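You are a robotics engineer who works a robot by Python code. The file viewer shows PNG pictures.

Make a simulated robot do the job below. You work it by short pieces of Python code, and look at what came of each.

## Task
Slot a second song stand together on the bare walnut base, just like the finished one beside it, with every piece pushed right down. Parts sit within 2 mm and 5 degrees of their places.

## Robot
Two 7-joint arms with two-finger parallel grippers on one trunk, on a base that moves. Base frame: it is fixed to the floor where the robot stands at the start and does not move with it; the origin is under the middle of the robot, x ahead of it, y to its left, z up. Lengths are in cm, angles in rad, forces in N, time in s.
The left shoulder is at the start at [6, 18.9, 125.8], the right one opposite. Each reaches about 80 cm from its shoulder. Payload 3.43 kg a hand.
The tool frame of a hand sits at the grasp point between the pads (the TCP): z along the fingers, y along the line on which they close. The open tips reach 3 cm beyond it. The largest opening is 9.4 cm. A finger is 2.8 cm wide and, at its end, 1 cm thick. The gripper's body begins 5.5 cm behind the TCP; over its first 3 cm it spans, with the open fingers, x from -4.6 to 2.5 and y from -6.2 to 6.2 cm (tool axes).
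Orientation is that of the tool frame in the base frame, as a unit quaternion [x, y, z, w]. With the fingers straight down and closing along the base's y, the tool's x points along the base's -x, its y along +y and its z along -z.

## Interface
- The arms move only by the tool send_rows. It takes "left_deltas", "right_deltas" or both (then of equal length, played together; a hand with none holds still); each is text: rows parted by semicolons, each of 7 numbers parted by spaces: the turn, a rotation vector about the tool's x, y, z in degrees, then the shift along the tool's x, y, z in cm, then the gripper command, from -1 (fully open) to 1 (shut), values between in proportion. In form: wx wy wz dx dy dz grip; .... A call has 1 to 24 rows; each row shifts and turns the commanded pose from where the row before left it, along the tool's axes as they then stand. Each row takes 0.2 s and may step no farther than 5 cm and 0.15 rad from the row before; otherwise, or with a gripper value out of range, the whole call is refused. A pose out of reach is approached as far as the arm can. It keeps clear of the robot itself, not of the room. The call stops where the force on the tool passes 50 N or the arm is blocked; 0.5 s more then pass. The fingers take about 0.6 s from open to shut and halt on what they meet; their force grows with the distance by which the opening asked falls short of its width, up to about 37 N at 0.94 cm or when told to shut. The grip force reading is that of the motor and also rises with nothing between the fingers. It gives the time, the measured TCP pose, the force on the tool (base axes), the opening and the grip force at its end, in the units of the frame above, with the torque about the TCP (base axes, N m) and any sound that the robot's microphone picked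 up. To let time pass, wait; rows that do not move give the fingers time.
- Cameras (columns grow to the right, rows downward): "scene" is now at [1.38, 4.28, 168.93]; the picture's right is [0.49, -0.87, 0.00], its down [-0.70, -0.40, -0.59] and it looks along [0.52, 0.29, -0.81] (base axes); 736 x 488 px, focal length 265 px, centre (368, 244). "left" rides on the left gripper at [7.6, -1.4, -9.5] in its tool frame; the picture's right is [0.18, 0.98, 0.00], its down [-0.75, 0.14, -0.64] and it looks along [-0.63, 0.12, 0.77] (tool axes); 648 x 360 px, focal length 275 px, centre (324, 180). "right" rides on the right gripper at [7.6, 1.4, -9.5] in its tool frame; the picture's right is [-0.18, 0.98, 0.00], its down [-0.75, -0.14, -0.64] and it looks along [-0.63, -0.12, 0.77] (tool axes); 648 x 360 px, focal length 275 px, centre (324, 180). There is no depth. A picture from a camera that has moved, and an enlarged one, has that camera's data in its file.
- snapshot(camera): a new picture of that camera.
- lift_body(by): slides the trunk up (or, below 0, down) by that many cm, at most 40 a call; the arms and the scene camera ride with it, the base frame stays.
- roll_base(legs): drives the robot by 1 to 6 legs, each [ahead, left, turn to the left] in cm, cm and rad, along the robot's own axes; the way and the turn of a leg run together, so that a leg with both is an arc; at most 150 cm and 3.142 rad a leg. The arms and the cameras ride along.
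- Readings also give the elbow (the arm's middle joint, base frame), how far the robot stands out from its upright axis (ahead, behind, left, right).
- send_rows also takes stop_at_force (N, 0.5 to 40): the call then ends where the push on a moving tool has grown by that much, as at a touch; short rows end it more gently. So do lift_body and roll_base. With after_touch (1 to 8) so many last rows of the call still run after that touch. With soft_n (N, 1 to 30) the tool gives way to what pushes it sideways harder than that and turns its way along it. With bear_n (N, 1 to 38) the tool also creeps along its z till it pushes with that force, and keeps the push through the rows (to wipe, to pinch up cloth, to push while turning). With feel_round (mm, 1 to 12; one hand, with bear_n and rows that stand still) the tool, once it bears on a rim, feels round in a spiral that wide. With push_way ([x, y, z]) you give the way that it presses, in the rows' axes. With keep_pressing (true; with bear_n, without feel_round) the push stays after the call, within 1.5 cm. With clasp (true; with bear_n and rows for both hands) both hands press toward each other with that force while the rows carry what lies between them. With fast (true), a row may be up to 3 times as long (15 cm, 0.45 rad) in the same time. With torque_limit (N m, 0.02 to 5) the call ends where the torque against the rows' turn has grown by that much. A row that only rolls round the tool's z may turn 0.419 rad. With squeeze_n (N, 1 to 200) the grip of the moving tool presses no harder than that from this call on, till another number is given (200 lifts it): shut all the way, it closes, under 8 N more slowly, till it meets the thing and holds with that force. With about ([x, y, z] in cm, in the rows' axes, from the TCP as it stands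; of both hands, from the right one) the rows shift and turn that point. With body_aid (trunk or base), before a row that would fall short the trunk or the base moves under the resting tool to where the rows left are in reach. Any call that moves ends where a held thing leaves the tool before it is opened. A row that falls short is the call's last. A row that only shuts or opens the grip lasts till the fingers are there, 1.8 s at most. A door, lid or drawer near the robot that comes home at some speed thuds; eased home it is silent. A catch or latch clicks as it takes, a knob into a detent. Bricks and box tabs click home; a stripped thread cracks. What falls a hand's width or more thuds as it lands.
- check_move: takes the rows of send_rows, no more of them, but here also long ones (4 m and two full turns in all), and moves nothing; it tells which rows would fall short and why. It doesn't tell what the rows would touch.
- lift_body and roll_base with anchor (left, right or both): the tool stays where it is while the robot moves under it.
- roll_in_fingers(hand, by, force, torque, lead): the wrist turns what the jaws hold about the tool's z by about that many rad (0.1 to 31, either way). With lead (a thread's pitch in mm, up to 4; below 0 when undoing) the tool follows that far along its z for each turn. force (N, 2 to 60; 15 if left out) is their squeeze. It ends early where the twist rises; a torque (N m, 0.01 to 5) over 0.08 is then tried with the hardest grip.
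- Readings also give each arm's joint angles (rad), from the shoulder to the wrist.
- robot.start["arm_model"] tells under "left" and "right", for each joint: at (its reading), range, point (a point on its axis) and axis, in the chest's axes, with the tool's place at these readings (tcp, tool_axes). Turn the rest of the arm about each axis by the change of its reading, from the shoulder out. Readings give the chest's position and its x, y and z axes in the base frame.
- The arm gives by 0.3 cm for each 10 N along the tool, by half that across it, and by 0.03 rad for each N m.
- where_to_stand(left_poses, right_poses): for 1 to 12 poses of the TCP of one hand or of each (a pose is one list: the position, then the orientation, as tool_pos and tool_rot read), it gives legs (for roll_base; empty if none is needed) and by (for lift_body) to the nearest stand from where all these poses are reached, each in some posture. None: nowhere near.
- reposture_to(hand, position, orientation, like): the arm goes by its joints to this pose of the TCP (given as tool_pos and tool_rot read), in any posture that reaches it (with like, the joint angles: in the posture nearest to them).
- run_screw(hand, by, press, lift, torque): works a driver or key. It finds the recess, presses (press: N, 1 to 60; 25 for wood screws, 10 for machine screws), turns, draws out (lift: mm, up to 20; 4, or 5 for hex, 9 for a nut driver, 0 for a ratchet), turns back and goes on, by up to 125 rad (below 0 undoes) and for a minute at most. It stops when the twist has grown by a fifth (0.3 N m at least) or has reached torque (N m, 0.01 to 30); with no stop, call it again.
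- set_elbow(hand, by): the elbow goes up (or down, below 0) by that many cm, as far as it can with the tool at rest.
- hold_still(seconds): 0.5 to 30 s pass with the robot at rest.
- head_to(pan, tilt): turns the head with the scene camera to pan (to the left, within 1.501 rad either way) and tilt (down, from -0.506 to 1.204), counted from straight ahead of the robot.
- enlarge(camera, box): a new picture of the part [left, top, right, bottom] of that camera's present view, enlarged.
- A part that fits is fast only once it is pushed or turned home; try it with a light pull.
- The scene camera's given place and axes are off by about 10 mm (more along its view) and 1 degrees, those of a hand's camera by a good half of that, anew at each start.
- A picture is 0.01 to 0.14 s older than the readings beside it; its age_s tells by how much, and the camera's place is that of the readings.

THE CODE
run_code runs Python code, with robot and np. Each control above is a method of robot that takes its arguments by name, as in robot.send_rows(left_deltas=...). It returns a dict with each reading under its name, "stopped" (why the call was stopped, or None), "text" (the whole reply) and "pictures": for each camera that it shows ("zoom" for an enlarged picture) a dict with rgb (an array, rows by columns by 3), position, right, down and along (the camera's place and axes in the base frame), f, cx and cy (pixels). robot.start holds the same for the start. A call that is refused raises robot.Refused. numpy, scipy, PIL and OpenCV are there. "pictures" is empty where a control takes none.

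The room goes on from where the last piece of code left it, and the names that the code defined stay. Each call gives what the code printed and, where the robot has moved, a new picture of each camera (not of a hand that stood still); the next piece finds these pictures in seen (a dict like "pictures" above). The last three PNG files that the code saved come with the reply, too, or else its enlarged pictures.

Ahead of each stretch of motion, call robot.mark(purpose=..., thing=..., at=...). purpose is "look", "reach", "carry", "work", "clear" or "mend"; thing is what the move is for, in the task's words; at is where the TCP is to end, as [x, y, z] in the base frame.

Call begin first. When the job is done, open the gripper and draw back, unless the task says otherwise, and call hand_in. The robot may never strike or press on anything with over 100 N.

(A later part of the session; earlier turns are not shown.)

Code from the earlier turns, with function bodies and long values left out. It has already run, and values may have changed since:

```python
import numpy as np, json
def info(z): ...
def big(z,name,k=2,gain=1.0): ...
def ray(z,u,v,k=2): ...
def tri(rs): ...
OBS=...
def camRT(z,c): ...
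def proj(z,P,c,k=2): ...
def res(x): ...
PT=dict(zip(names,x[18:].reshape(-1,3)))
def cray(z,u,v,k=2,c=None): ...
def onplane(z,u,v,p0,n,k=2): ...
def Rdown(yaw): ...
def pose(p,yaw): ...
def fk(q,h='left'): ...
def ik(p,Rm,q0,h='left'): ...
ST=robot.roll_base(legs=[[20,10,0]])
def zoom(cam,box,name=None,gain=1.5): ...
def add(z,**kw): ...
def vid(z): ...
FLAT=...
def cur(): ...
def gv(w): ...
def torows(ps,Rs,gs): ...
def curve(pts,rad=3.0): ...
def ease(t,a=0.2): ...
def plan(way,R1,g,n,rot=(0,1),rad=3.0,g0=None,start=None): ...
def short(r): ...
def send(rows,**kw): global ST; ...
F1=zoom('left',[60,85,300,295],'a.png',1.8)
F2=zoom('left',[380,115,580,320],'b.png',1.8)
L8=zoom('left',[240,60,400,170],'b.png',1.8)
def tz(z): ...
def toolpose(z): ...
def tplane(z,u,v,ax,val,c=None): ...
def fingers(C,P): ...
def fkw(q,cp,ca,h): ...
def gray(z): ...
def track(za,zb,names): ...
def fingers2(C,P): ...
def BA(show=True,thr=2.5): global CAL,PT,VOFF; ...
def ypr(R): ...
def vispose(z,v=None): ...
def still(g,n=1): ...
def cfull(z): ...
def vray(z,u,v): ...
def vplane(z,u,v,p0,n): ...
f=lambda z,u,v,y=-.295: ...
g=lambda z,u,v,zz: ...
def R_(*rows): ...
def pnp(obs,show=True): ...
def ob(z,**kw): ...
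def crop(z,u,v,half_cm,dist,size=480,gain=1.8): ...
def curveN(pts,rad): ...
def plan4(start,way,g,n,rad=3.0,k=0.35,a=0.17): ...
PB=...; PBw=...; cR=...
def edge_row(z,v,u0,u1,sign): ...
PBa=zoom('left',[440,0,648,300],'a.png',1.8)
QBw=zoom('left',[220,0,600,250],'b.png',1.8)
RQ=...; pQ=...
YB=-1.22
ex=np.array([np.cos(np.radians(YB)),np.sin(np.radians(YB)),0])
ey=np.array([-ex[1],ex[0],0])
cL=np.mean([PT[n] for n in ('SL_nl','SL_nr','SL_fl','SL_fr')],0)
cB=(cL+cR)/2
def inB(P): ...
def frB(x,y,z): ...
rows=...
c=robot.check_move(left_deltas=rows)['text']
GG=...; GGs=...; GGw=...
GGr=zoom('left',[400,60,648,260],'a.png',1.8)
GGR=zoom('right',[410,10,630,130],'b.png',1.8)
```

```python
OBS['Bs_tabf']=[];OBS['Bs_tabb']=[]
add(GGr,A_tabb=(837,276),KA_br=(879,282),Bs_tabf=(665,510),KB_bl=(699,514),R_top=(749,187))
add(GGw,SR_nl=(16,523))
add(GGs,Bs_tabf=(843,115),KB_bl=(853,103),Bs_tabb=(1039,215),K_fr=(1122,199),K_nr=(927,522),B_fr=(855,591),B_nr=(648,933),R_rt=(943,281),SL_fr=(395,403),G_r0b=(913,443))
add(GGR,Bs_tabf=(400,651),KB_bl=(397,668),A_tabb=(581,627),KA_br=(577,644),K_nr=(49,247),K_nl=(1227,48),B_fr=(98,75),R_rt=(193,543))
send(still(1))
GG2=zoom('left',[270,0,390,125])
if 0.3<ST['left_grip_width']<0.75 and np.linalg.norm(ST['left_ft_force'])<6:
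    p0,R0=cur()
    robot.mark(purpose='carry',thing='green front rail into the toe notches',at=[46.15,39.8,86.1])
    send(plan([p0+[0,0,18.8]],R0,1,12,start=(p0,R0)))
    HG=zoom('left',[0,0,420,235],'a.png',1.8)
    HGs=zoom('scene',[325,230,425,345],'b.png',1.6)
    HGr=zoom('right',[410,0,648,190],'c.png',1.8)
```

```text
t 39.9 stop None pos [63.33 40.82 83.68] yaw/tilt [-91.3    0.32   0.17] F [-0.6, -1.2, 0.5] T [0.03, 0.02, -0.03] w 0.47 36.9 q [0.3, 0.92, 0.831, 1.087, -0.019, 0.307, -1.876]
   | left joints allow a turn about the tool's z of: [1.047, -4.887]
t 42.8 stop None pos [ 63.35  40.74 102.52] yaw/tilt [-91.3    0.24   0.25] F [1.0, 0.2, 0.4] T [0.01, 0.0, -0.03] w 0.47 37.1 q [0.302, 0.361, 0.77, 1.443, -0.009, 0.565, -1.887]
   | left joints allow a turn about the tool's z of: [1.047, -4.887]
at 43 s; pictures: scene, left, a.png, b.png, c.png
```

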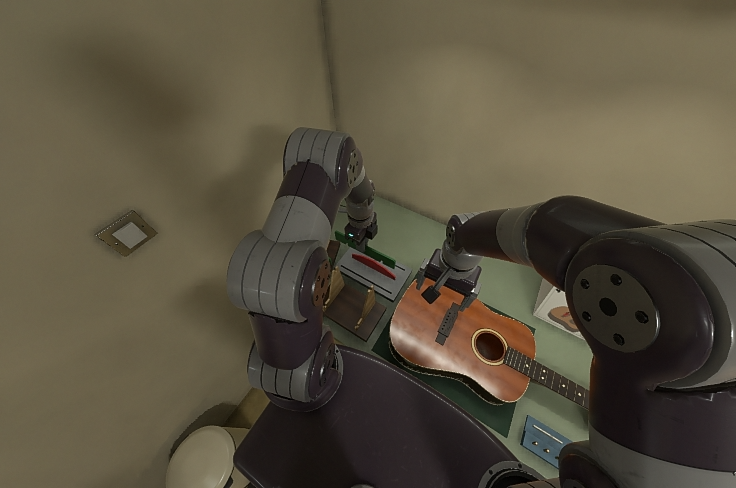

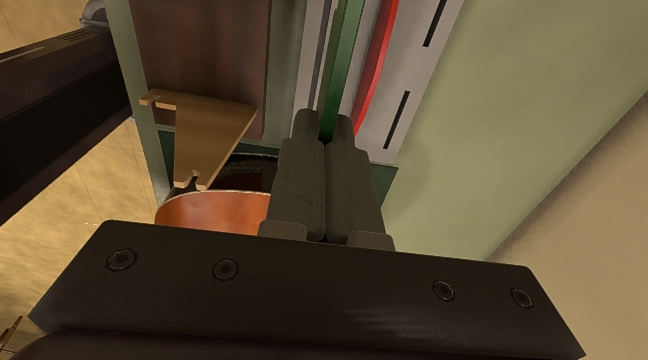

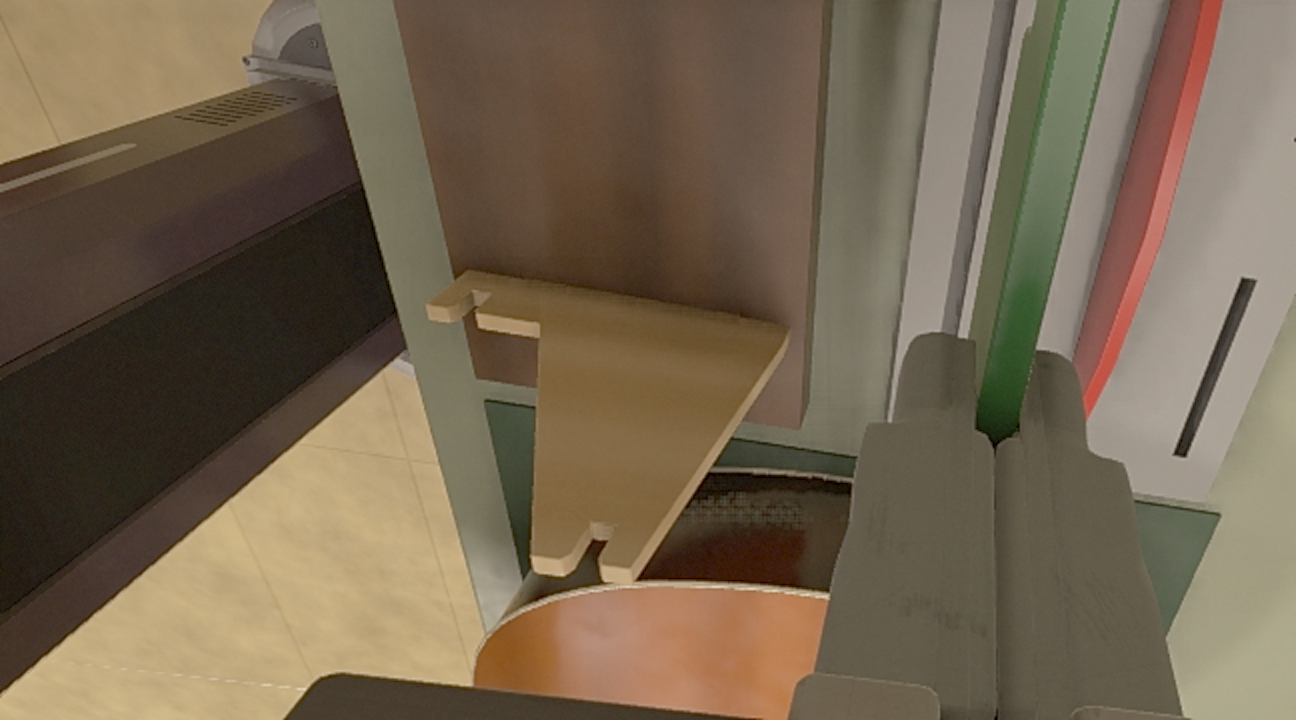

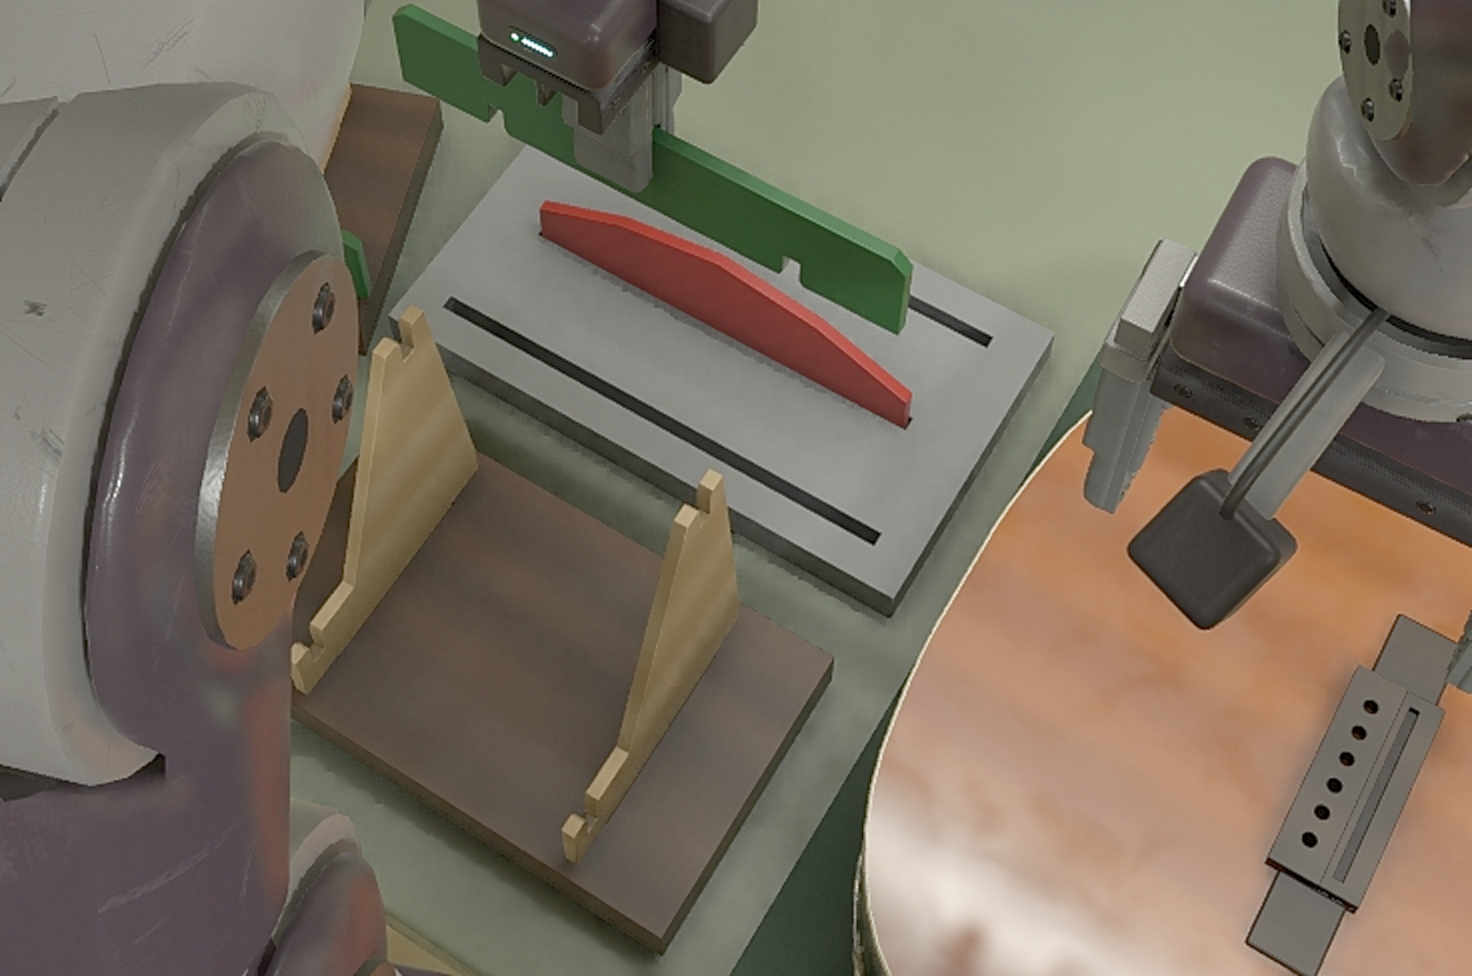

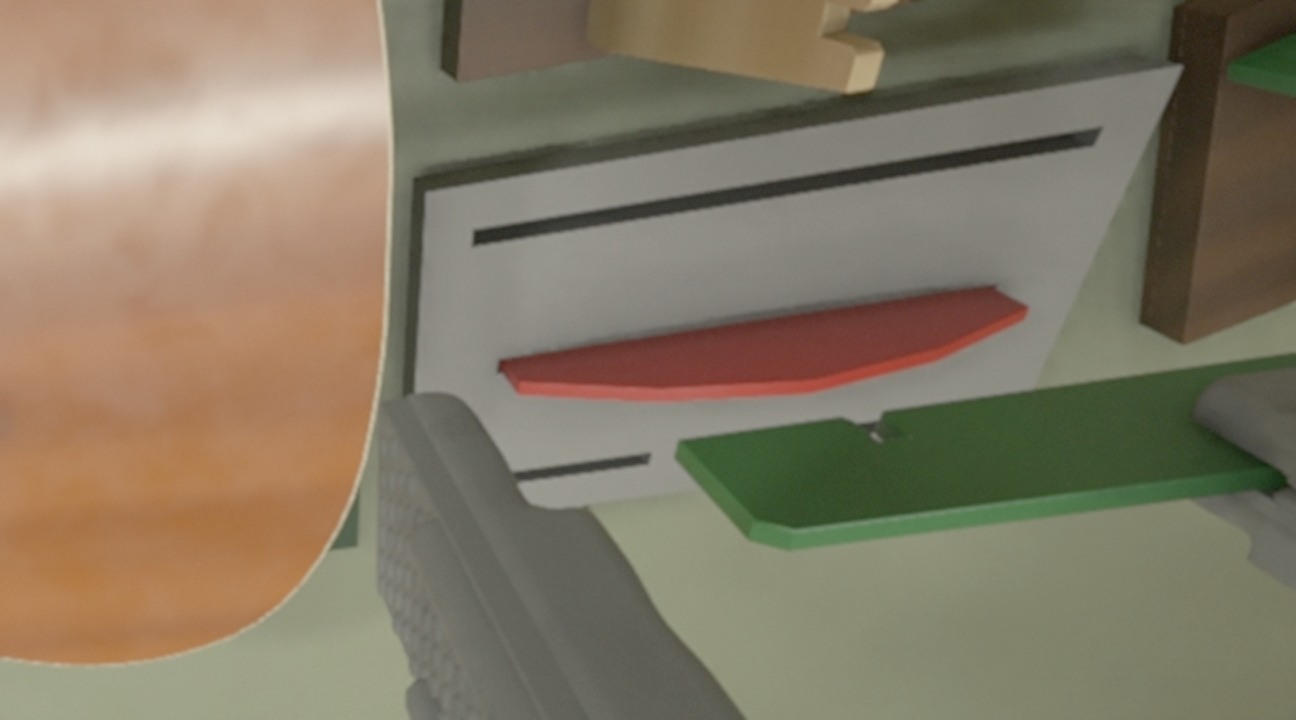

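```python
HGs2=zoom('scene',[330,226,402,274],'a.png',1.8)
HGs3=zoom('scene',[312,260,392,334],'b.png',1.8)
HG2=zoom('left',[270,0,390,125],'c.png',1.8)
HG3=zoom('left',[130,80,280,200])
```

```text
at 43 s; pictures: a.png, b.png, c.png
```

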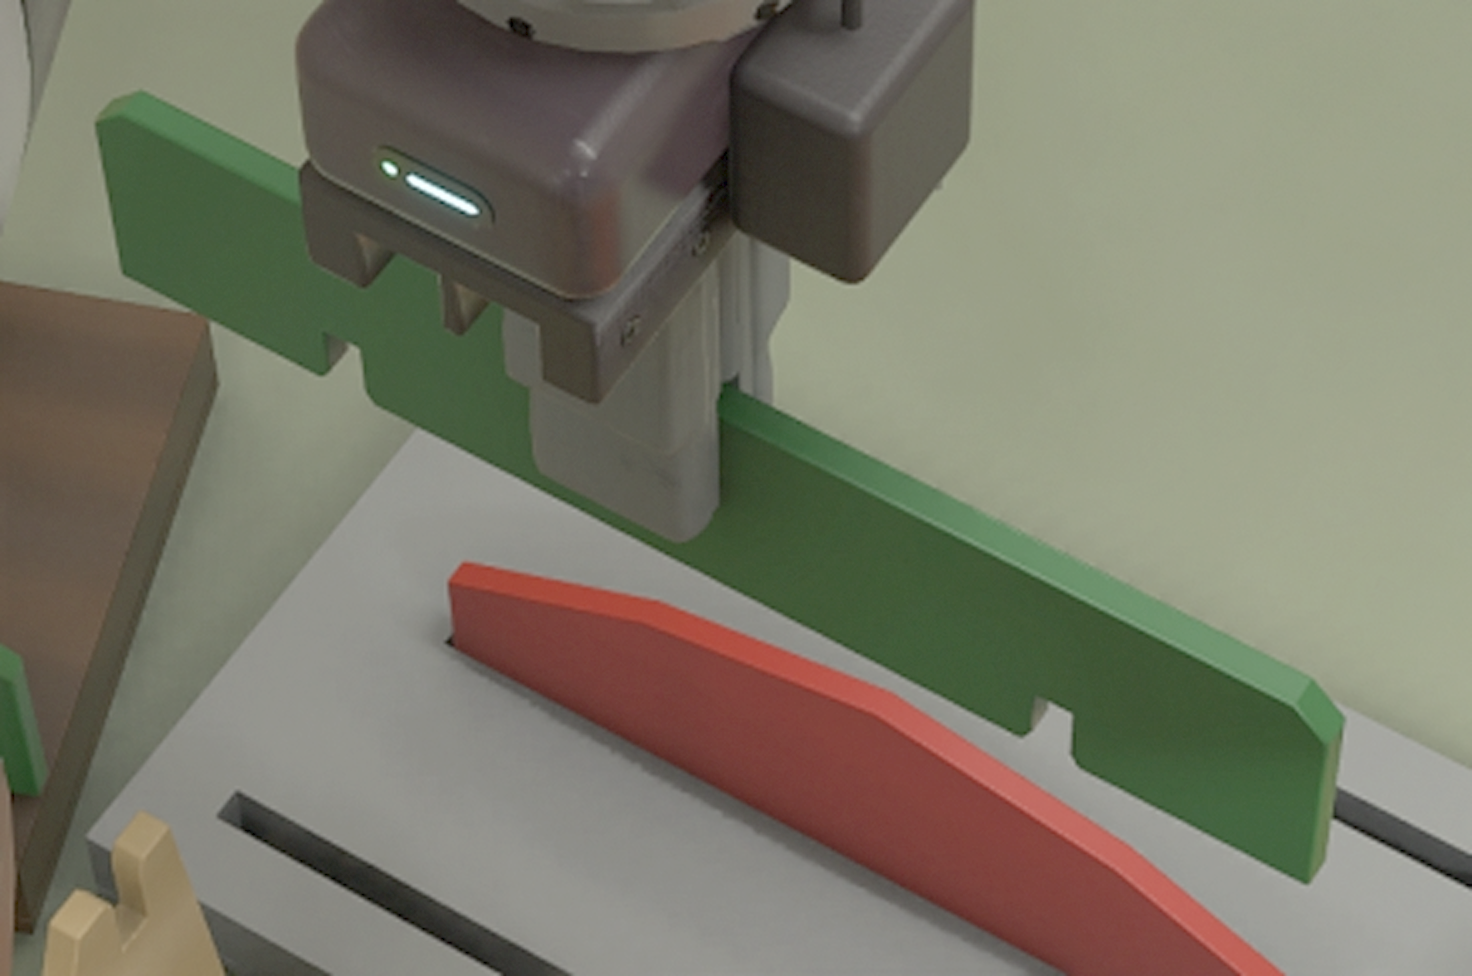

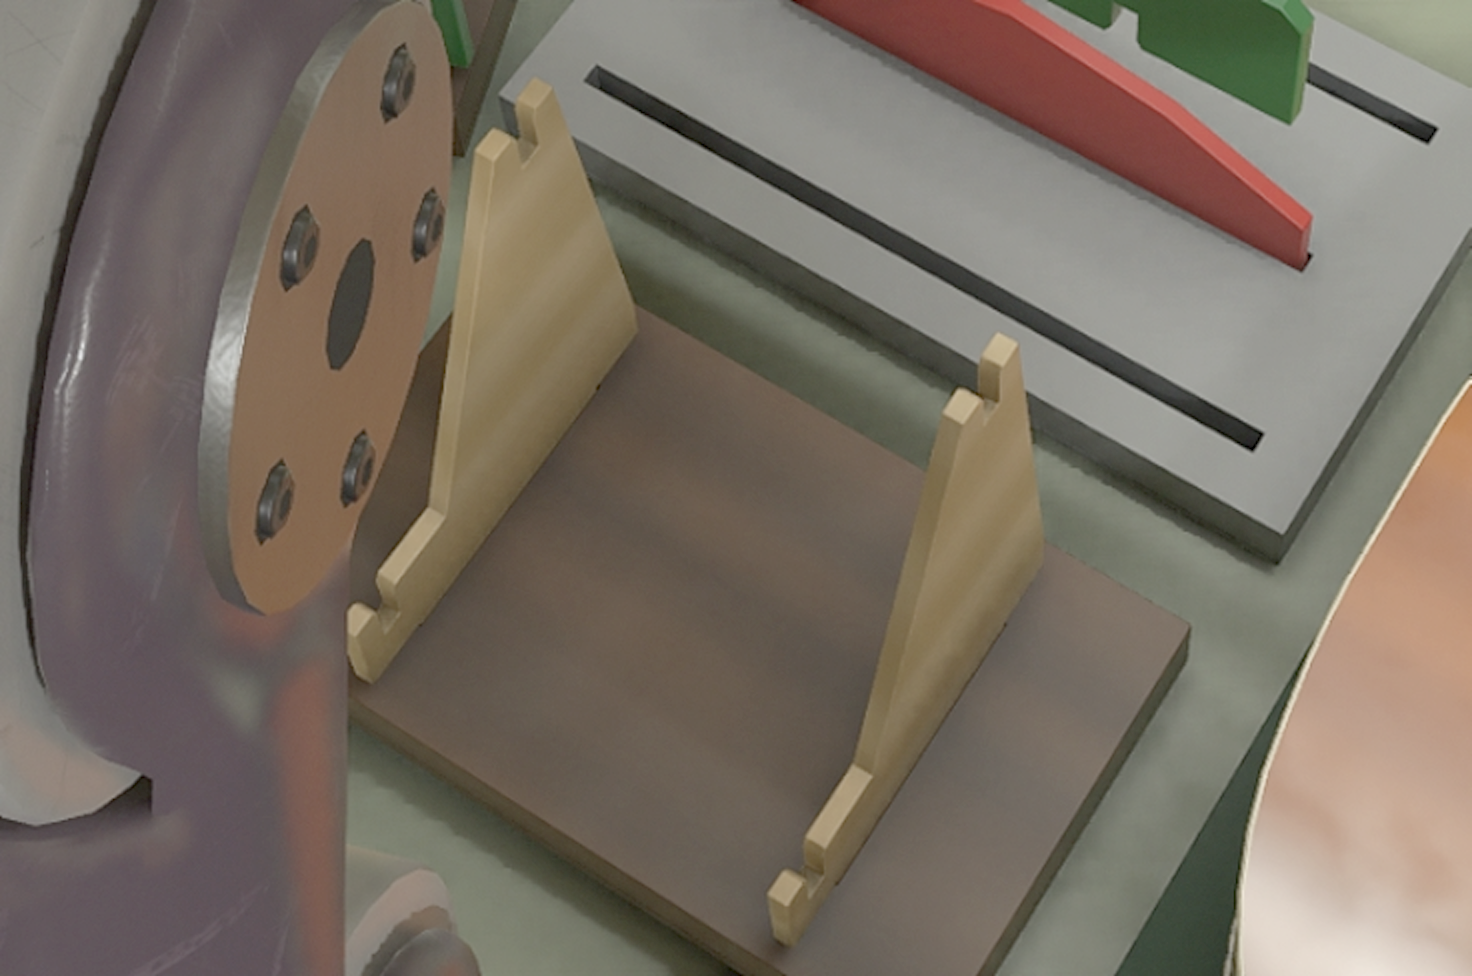

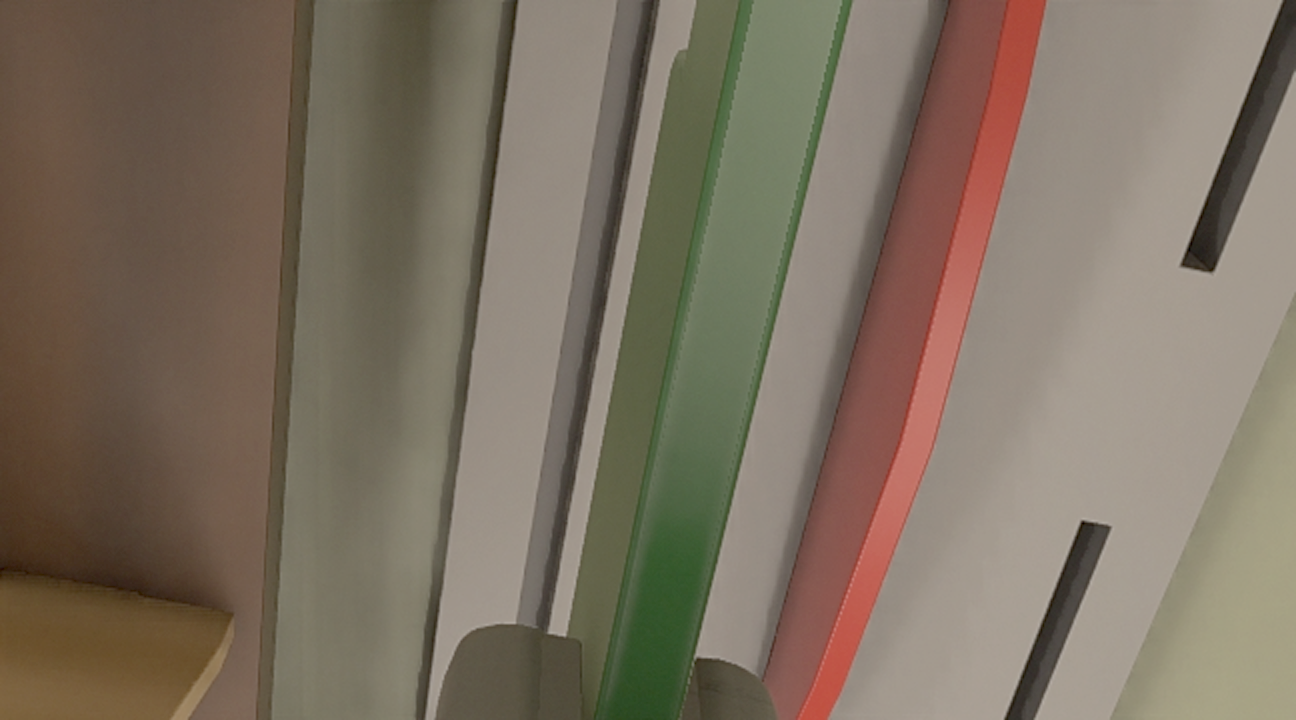

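```python
big(HG3,'a.png',2,1.8);big(GG2,'b.png',2,1.8)
```

```text
at 43 s; pictures: a.png, b.png
```

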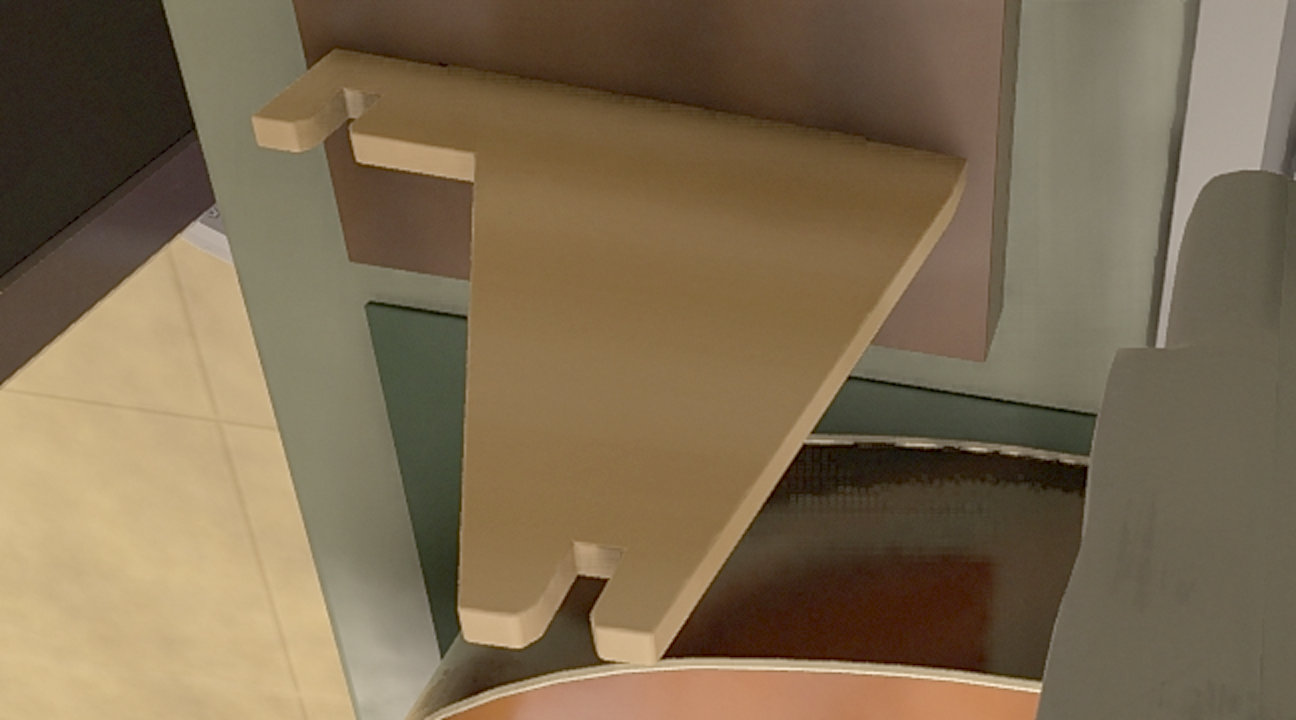

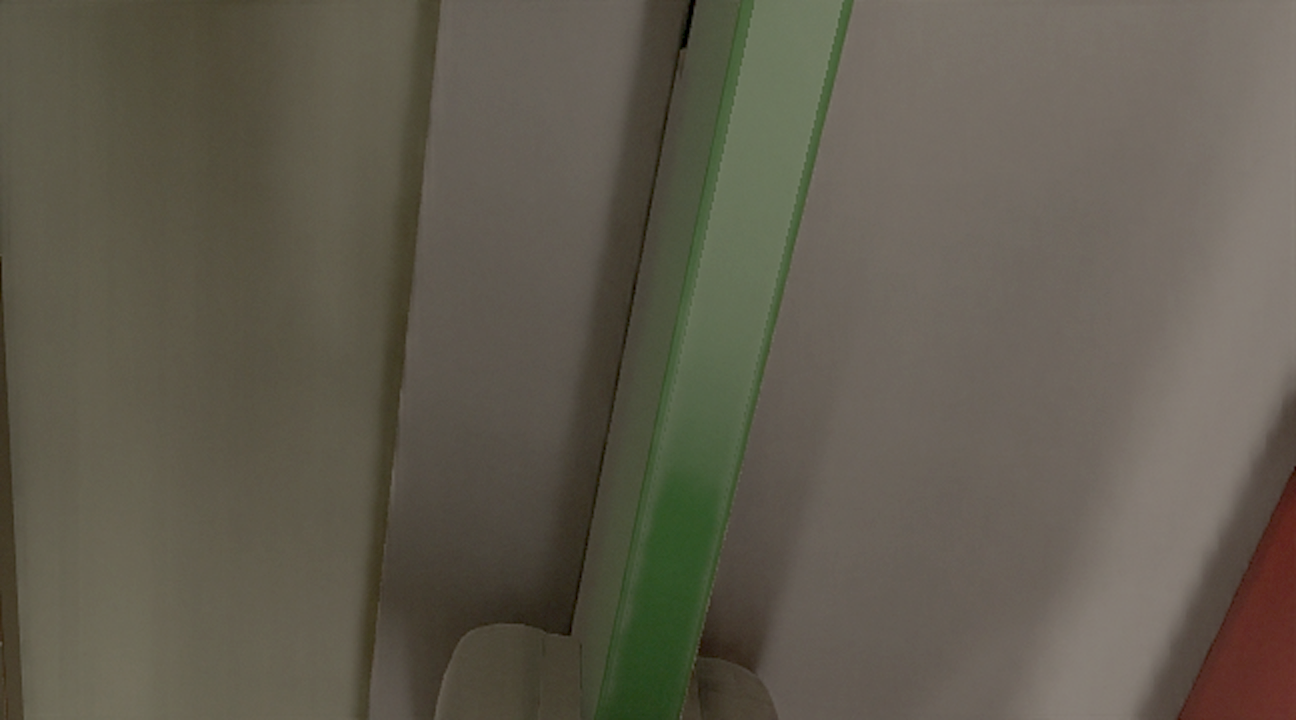

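```python
add(HG3,B_nr=(349,261),B_fr=(986,361),SR_nl=(436,62),SR_fl=(865,137))
add(HG2,A_tabb=(1180,266),KA_br=(1214,272),Bs_tabf=(1081,521),KB_bl=(1112,526))
add(HG,Bs_tabb=(1172,455),K_fr=(1208,503))
add(HGs3,B_fr=(1191,627),K_nr=(1283,535),K_nl=(498,93),Bs_tabb=(1429,143),G_r0b=(1265,435),KG_fl=(584,79),KG_bl=(597,65),KG_fr=(1255,451),SL_fr=(602,387),SR_fr=(1007,625),SR_nr=(837,884),SL_nr=(422,625))
add(HGs2,F_fr=(207,318),R_lt=(448,583))
add(HGs,B_nr=(665,935),K_fr=(1055,332))
add(HGr,KG_fl=(1103,127),KG_bl=(1095,144),KG_fr=(474,231),G_r0b=(473,246),K_nl=(1184,65),K_nr=(425,193),B_fr=(457,80),F_fr=(1184,343),Bs_tabf=(651,452))
FLAT[1][0].extend(['KB_bl','KG_fl','KG_bl','KG_fr','G_r0b'])
BA(False,3.5)
pH,RH=vispose(HG);print(pH,ypr(RH))
cL=np.mean([PT[n] for n in ('SL_nl','SL_nr','SL_fl','SL_fr')],0);cR=np.mean([PT[n] for n in ('SR_nl','SR_nr','SR_fl','SR_fr')],0);cB=(cL+cR)/2
print(cL,cR,cB,np.degrees(np.arctan2(-(cL-cR)[0],(cL-cR)[1])))
YB=-1.27;ex=np.array([np.cos(np.radians(YB)),np.sin(np.radians(YB)),0]);ey=np.array([-ex[1],ex[0],0])
def inT(z,u,v,pose,ax=1,val=-.3):
    p,R=pose;e=np.eye(3)[ax];return R.inv().apply(vplane(z,u,v,p+R.apply(e*val),R.apply(e))-p)
for n,z,u,v in [('l0',HGs2,122,274),('l1',HGs2,96,124),('lt',HGs2,122,113),('rt',HGs2,1298,704),('r1',HGs2,1327,745),('r0',HGs2,1309,885),('nL_l',HGs2,326,333),('nL_r',HGs2,360,349),('nR_l',HGs2,1036,695),('nR_r',HGs2,1073,714),('r0',HGr,681,441),('rt',HGr,791,529),('r1',HGr,753,519)]:
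    print(n,inT(z,u,v,(pH,RH)))
for a,b in (((HGs2,1309,885),(HGr,681,441)),((HGs2,1298,704),(HGr,791,529))): print(RH.inv().apply(tri([vray(*a),vray(*b)])[0]-pH))
print('left cam: top',tplane(HG2,738,2,2,.8),tplane(HG2,854,2,2,.8),tplane(HG2,594,716,2,.8),'bottom',tplane(HG2,671,70,2,5.35),tplane(HG2,568,635,2,5.35),'notch',tplane(HG2,688,51,2,3.9))
print('B side')
for n,u,v in [('toe0',336,48),('toe1',251,116),('n_f',343,88),('n_b',380,94),('knee',476,154),('heel',966,159),('topf',460,606),('topb',655,630),('tn_f',573,541),('tn_b',625,548)]:
    print(n,inB(vplane(HG3,u,v,cR+0.295*ey,ey)))
for n,a,b in (('topf',(HG3,460,606),(HGs3,943,412)),('topb',(HG3,655,630),(HGs3,997,333)),('toe1',(HG3,251,116),(HGs3,767,895)),('knee',(HG3,476,154),(HGs3,852,764))): print(n,inB(tri([vray(*a),vray(*b)])[0]))
```

```text
cost 782.5224256957592 619
scene [ 0.943 -0.598  2.339] [-0.446 -1.101 -0.565] sd [0.162 0.157 0.17 ] [0.089 0.1   0.093]
left [0.137 0.183 0.536] [0.14  0.362 0.179] sd [0.02  0.057 0.089] [0.064 0.078 0.079]
right [ 0.766 -0.438  0.118] [-0.551 -0.097  0.124] sd [0.094 0.117 0.122] [0.104 0.112 0.103]
SR_nl [46.781 32.9   80.541] [0.05 0.04 0.1 ] [('left', 16, 523, array([56.3,  2.5]))]
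G_rt [62.77  29.534 82.886] [0.05 0.04 0.11] [('scene', 967, 884, array([-0.1,  3.9]))]
R_top [72.227 41.994 80.777] [0.08 0.07 0.19] [('scene', 755, 560, array([-4.6,  1.1])), ('left', 599, 609, array([ 97.2, -39.3])), ('right', 788, 350, array([-47.5, -20.7])), ('scene', 711, 453, array([ -1. , -36.3])), ('scene', 647, 745, array([  1. , -32.7])), ('left', 749, 187, array([ 0.2, 93.8]))]
R_lt [68.696 49.277 82.232] [0.05 0.05 0.11] [('left', 1001, 560, array([ 0.6, -3.7]))]
R_rt [68.226 30.36  82.352] [0.04 0.04 0.11] [('left', 1060, 567, array([4.4, 0.3]))]
K_fr [75.801 26.666 80.15 ] [0.06 0.06 0.12] [('left', 1208, 503, array([-4.6, -0.4]))]
F1_t1r [59.364 57.584 83.656] [0.07 0.06 0.13] [('scene', 41, 449, array([-0.1,  5.7]))]
F1_t1l [59.137 58.127 83.729] [0.07 0.07 0.13] [('scene', 21, 446, array([0.3, 5.2]))]
FG_rt [61.326 54.49  85.306] [0.07 0.05 0.12] [('scene', 163, 421, array([-6. ,  0.2]))]
[ 63.271  40.739 102.47 ] [-91.18   0.23   0.21]
[51.139 45.454 80.531] [50.824 32.475 80.539] [50.981 38.965 80.535] -1.3885594431954469
l0 [10.238 -0.3    5.331]
l1 [10.247 -0.3    1.424]
lt [ 9.66  -0.3    0.763]
rt [-11.15   -0.3     0.662]
r1 [-11.681  -0.3     1.323]
r0 [-11.722  -0.3     5.242]
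nL_l [ 6.083 -0.3    3.987]
nL_r [ 5.426 -0.3    3.944]
nR_l [-6.931 -0.3    3.903]
nR_r [-7.574 -0.3    3.902]
r0 [-11.636  -0.3     5.007]
rt [-11.092  -0.3     0.641]
r1 [-11.641  -0.3     1.21 ]
[-11.867  -0.613   4.589]
[-11.189  -0.401   0.5  ]
left cam: top [ 6.153 -0.266  0.8  ] [6.266 0.342 0.8  ] [ 1.845 -0.274  0.8  ] bottom [ 5.152 -0.259  5.35 ] [ 0.255 -0.263  5.35 ] notch [ 5.488 -0.257  3.9  ]
B side
toe0 [-5.888 -6.196  0.056]
toe1 [-5.882 -6.196  3.219]
n_f [-5.066 -6.196  1.611]
n_b [-4.422 -6.196  1.601]
knee [-2.081 -6.196  3.245]
heel [ 6.046 -6.196  0.187]
topf [ 2.308 -6.196 14.937]
topb [ 4.703 -6.196 14.897]
tn_f [ 3.147 -6.196 13.375]
tn_b [ 3.825 -6.196 13.369]
topf [ 2.282 -6.183 14.927]
topb [ 4.651 -6.182 14.868]
toe1 [-5.943 -6.201  3.161]
knee [-2.145 -6.194  3.183]
at 43 s; pictures: none, as the robot has not moved
```

```python
OBS['SR_nl']=[o for o in OBS['SR_nl'] if o[0] is not GGw]
OBS['R_top']=[o for o in OBS['R_top'] if o[0] is not GGr];PT['R_top']=np.array([68.49,39.78,85.55])
BA(False,3.5)
pH,RH=vispose(HG);print(pH,ypr(RH));pG,RG=vispose(GGr);print(pG,ypr(RG))
cL=np.mean([PT[n] for n in ('SL_nl','SL_nr','SL_fl','SL_fr')],0);cR=np.mean([PT[n] for n in ('SR_nl','SR_nr','SR_fl','SR_fr')],0);cB=(cL+cR)/2
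print(cL,cR,cB,np.degrees(np.arctan2(-(cL-cR)[0],(cL-cR)[1])))
for n,z,u,v in [('l0',HGs2,122,274),('l1',HGs2,96,124),('lt',HGs2,122,113),('rt',HGs2,1298,704),('r1',HGs2,1327,745),('r0',HGs2,1309,885),('nL_l',HGs2,326,333),('nL_r',HGs2,360,349),('nR_l',HGs2,1036,695),('nR_r',HGs2,1073,714),('r0',HGr,681,441),('rt',HGr,791,529),('r1',HGr,753,519)]:
    print(n,inT(z,u,v,(pH,RH)))
print('left cam: top',tplane(HG2,738,2,2,.8),tplane(HG2,854,2,2,.8),tplane(HG2,594,716,2,.8),'bottom',tplane(HG2,671,70,2,5.35),tplane(HG2,568,635,2,5.35),'notch',tplane(HG2,688,51,2,3.9))
print('B side')
for n,u,v in [('toe0',336,48),('toe1',251,116),('n_f',343,88),('n_b',380,94),('knee',476,154),('heel',966,159),('topf',460,606),('topb',655,630),('tn_f',573,541),('tn_b',625,548)]:
    print(n,inB(vplane(HG3,u,v,cR+0.295*ey,ey)))
for n,a,b in (('topf',(HG3,460,606),(HGs3,943,412)),('topb',(HG3,655,630),(HGs3,997,333)),('toe1',(HG3,251,116),(HGs3,767,895)),('knee',(HG3,476,154),(HGs3,852,764))): print(n,inB(tri([vray(*a),vray(*b)])[0]))
print('A side')
pnp(ob(QBw,SR_fr=(364,301),B_fr=(202,359),K_nr=(176,454),G_l0=(858,593),R_l0=(748,685),SL_fr=(819,380),SL_nr=(1011,62)))
pnp(ob(PB,SR_fr=(532,539),B_fr=(235,652))+ob(PBw,K_nr=(188,417),G_l0=(828,549),R_l0=(727,640),R_lt=(744,679),SL_fr=(783,342),SL_nr=(944,42)))
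for n,z,u,v in [('n_front',QBw,1101,13),('n_back',QBw,1078,53),('knee',QBw,1049,194),('heel',QBw,790,437),('knee',PBa,997,132),('topf',PBa,1219,591),('tn_f',PBa,1118,552),('tn_b',PBa,1095,574),('topb',PBa,1119,665),('n_back',PBa,1018,25)]:
    print(n,inB(vplane(z,u,v,cL-0.295*ey,ey)))
for n,a,b in (('topf',(PBa,1219,591),(HGs3,494,159)),('topb',(PBa,1119,665),(HGs3,552,88)),('knee',(PBa,997,132),(HGs3,446,517))): print(n,inB(tri([vray(*a),vray(*b)])[0]))
```

```text
cost 234.41991705868017 615
scene [ 1.092 -0.54   2.217] [-0.406 -1.167 -0.6  ] sd [0.159 0.153 0.161] [0.088 0.097 0.091]
left [0.128 0.166 0.48 ] [0.095 0.396 0.16 ] sd [0.019 0.051 0.08 ] [0.063 0.076 0.078]
right [ 0.667 -0.428  0.13 ] [-0.592 -0.031  0.106] sd [0.092 0.113 0.116] [0.103 0.11  0.102]
B_fr [57.307 27.8   80.496] [0.04 0.04 0.09] [('left', 986, 361, array([-3.7,  0.2]))]
G_rt [62.808 29.493 82.872] [0.04 0.04 0.1 ] [('scene', 967, 884, array([-0.2,  3.7]))]
R_lt [68.724 49.273 82.214] [0.05 0.05 0.1 ] [('left', 1001, 560, array([ 0.6, -4.2]))]
R_rt [68.271 30.324 82.332] [0.04 0.04 0.09] [('left', 1060, 567, array([4.3, 0.4]))]
K_fr [75.871 26.639 80.105] [0.06 0.06 0.1 ] [('left', 1208, 503, array([-5.1, -0.4]))]
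F1_t1r [59.374 57.588 83.64 ] [0.07 0.06 0.12] [('scene', 41, 449, array([-0.2,  5.6]))]
F1_t1l [59.147 58.131 83.713] [0.07 0.06 0.12] [('scene', 21, 446, array([0.2, 5.1]))]
FG_rt [61.336 54.487 85.3  ] [0.07 0.05 0.11] [('scene', 163, 421, array([-6.3,  0.2]))]
[ 63.294  40.733 102.467] [-91.09   0.22   0.21]
[63.318 40.635 83.64 ] [-91.05   0.24   0.24]
[51.15  45.429 80.5  ] [50.846 32.426 80.507] [50.998 38.928 80.504] -1.3391430083190115
l0 [10.217 -0.3    5.31 ]
l1 [10.222 -0.3    1.399]
lt [ 9.634 -0.3    0.738]
rt [-11.202  -0.3     0.672]
r1 [-11.732  -0.3     1.334]
r0 [-11.77   -0.3     5.257]
nL_l [ 6.056 -0.3    3.971]
nL_r [ 5.399 -0.3    3.93 ]
nR_l [-6.973 -0.3    3.909]
nR_r [-7.618 -0.3    3.909]
r0 [-11.669  -0.3     5.044]
rt [-11.125  -0.3     0.671]
r1 [-11.676  -0.3     1.242]
left cam: top [ 6.19  -0.276  0.8  ] [6.304 0.334 0.8  ] [ 1.866 -0.281  0.8  ] bottom [ 5.184 -0.268  5.35 ] [ 0.274 -0.269  5.35 ] notch [ 5.522 -0.267  3.9  ]
B side
toe0 [-5.895 -6.209  0.065]
toe1 [-5.894 -6.209  3.229]
n_f [-5.076 -6.209  1.617]
n_b [-4.432 -6.209  1.605]
knee [-2.092 -6.209  3.242]
heel [ 6.052 -6.209  0.151]
topf [ 2.291 -6.209 14.945]
topb [ 4.693 -6.209 14.901]
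tn_f [ 3.133 -6.209 13.377]
tn_b [ 3.814 -6.209 13.37 ]
topf [ 2.277 -6.198 14.942]
topb [ 4.651 -6.195 14.879]
toe1 [-5.953 -6.22   3.166]
knee [-2.15  -6.207  3.185]
A side
pnp res [ 0.6 -0.3 -0.3  0.2  0.3  0.  -0.2  0.7 -1.  -0.3  0.3  1.1 -0.2 -0.6]
  tool [53.178 32.423 90.898] [-1.19  0.06 -0.13]
pnp res [ 1.4 -0.4 -0.4 -0.1 -0.5  0.5  0.3  0.1  0.2  0.1 -1.1  1.  -0.5  0.3 -0.2 -0.6]
  tool [53.05  32.61  93.214] [-1.69  0.05 -0.11]
n_front [-5.165  6.209  1.622]
n_back [-4.486  6.209  1.689]
knee [-2.228  6.209  3.273]
heel [5.882 6.209 0.134]
knee [-2.255  6.209  3.292]
topf [ 2.087  6.209 15.011]
tn_f [ 2.944  6.209 13.44 ]
tn_b [ 3.606  6.209 13.473]
topb [ 4.424  6.209 15.043]
n_back [-4.531  6.209  1.716]
topf [ 2.18   6.314 14.957]
topb [ 4.482  6.265 15.013]
knee [-2.25   6.208  3.298]
at 43 s; pictures: none, as the robot has not moved
```

```python
tG=frB(-4.81,0,0)-Rdown(-91.1).apply([-.71,.03,0]);print(tG)
rows=plan4((pH,RH),[[tG[0],tG[1],102.4,-91.1],[tG[0],tG[1],89.45,-91.1]],1,16,rad=7,a=0.3)
print(plan4.X)
c=robot.check_move(left_deltas=rows)['text'];print(c)
if c.startswith('every row'):
    robot.mark(purpose='carry',thing='green front rail into the toe notches',at=[float(tG[0]),float(tG[1]),86.05])
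    send(rows)
    PG=zoom('left',[250,0,470,125],'a.png',1.8)
    PGw=zoom('left',[220,0,648,250],'b.png',1.8)
    PGs=zoom('scene',[305,270,405,350],'c.png',1.6)
```

```text
[46.173 39.745 80.504]
[[ 63.294  40.733 102.467 -91.092]
 [ 63.038  40.719 102.466 -91.092]
 [ 62.27   40.674 102.463 -91.092]
 [ 60.991  40.6   102.458 -91.093]
 [ 59.199  40.497 102.451 -91.094]
 [ 56.906  40.364 102.442 -91.095]
 [ 54.448  40.223 102.433 -91.096]
 [ 51.993  40.081 102.371 -91.097]
 [ 49.608  39.943 101.819 -91.098]
 [ 47.595  39.827 100.449 -91.099]
 [ 46.473  39.762  98.284 -91.1  ]
 [ 46.173  39.745  95.849 -91.1  ]
 [ 46.173  39.745  93.552 -91.1  ]
 [ 46.173  39.745  91.757 -91.1  ]
 [ 46.173  39.745  90.476 -91.1  ]
 [ 46.173  39.745  89.706 -91.1  ]
 [ 46.173  39.745  89.45  -91.1  ]]
every row is in reach
t 46.3 stop None pos [46.23 39.7  89.36] yaw/tilt [-91.13  -0.16  -0.  ] F [0.5, -0.4, -0.4] T [0.02, -0.03, -0.01] w 0.47 37.1 q [0.49, 0.195, 1.436, 1.496, 0.03, 0.012, -2.112]
   | left joints allow a turn about the tool's z of: [3.665, -6.283]
at 46 s; pictures: scene, left, a.png, b.png, c.png
```

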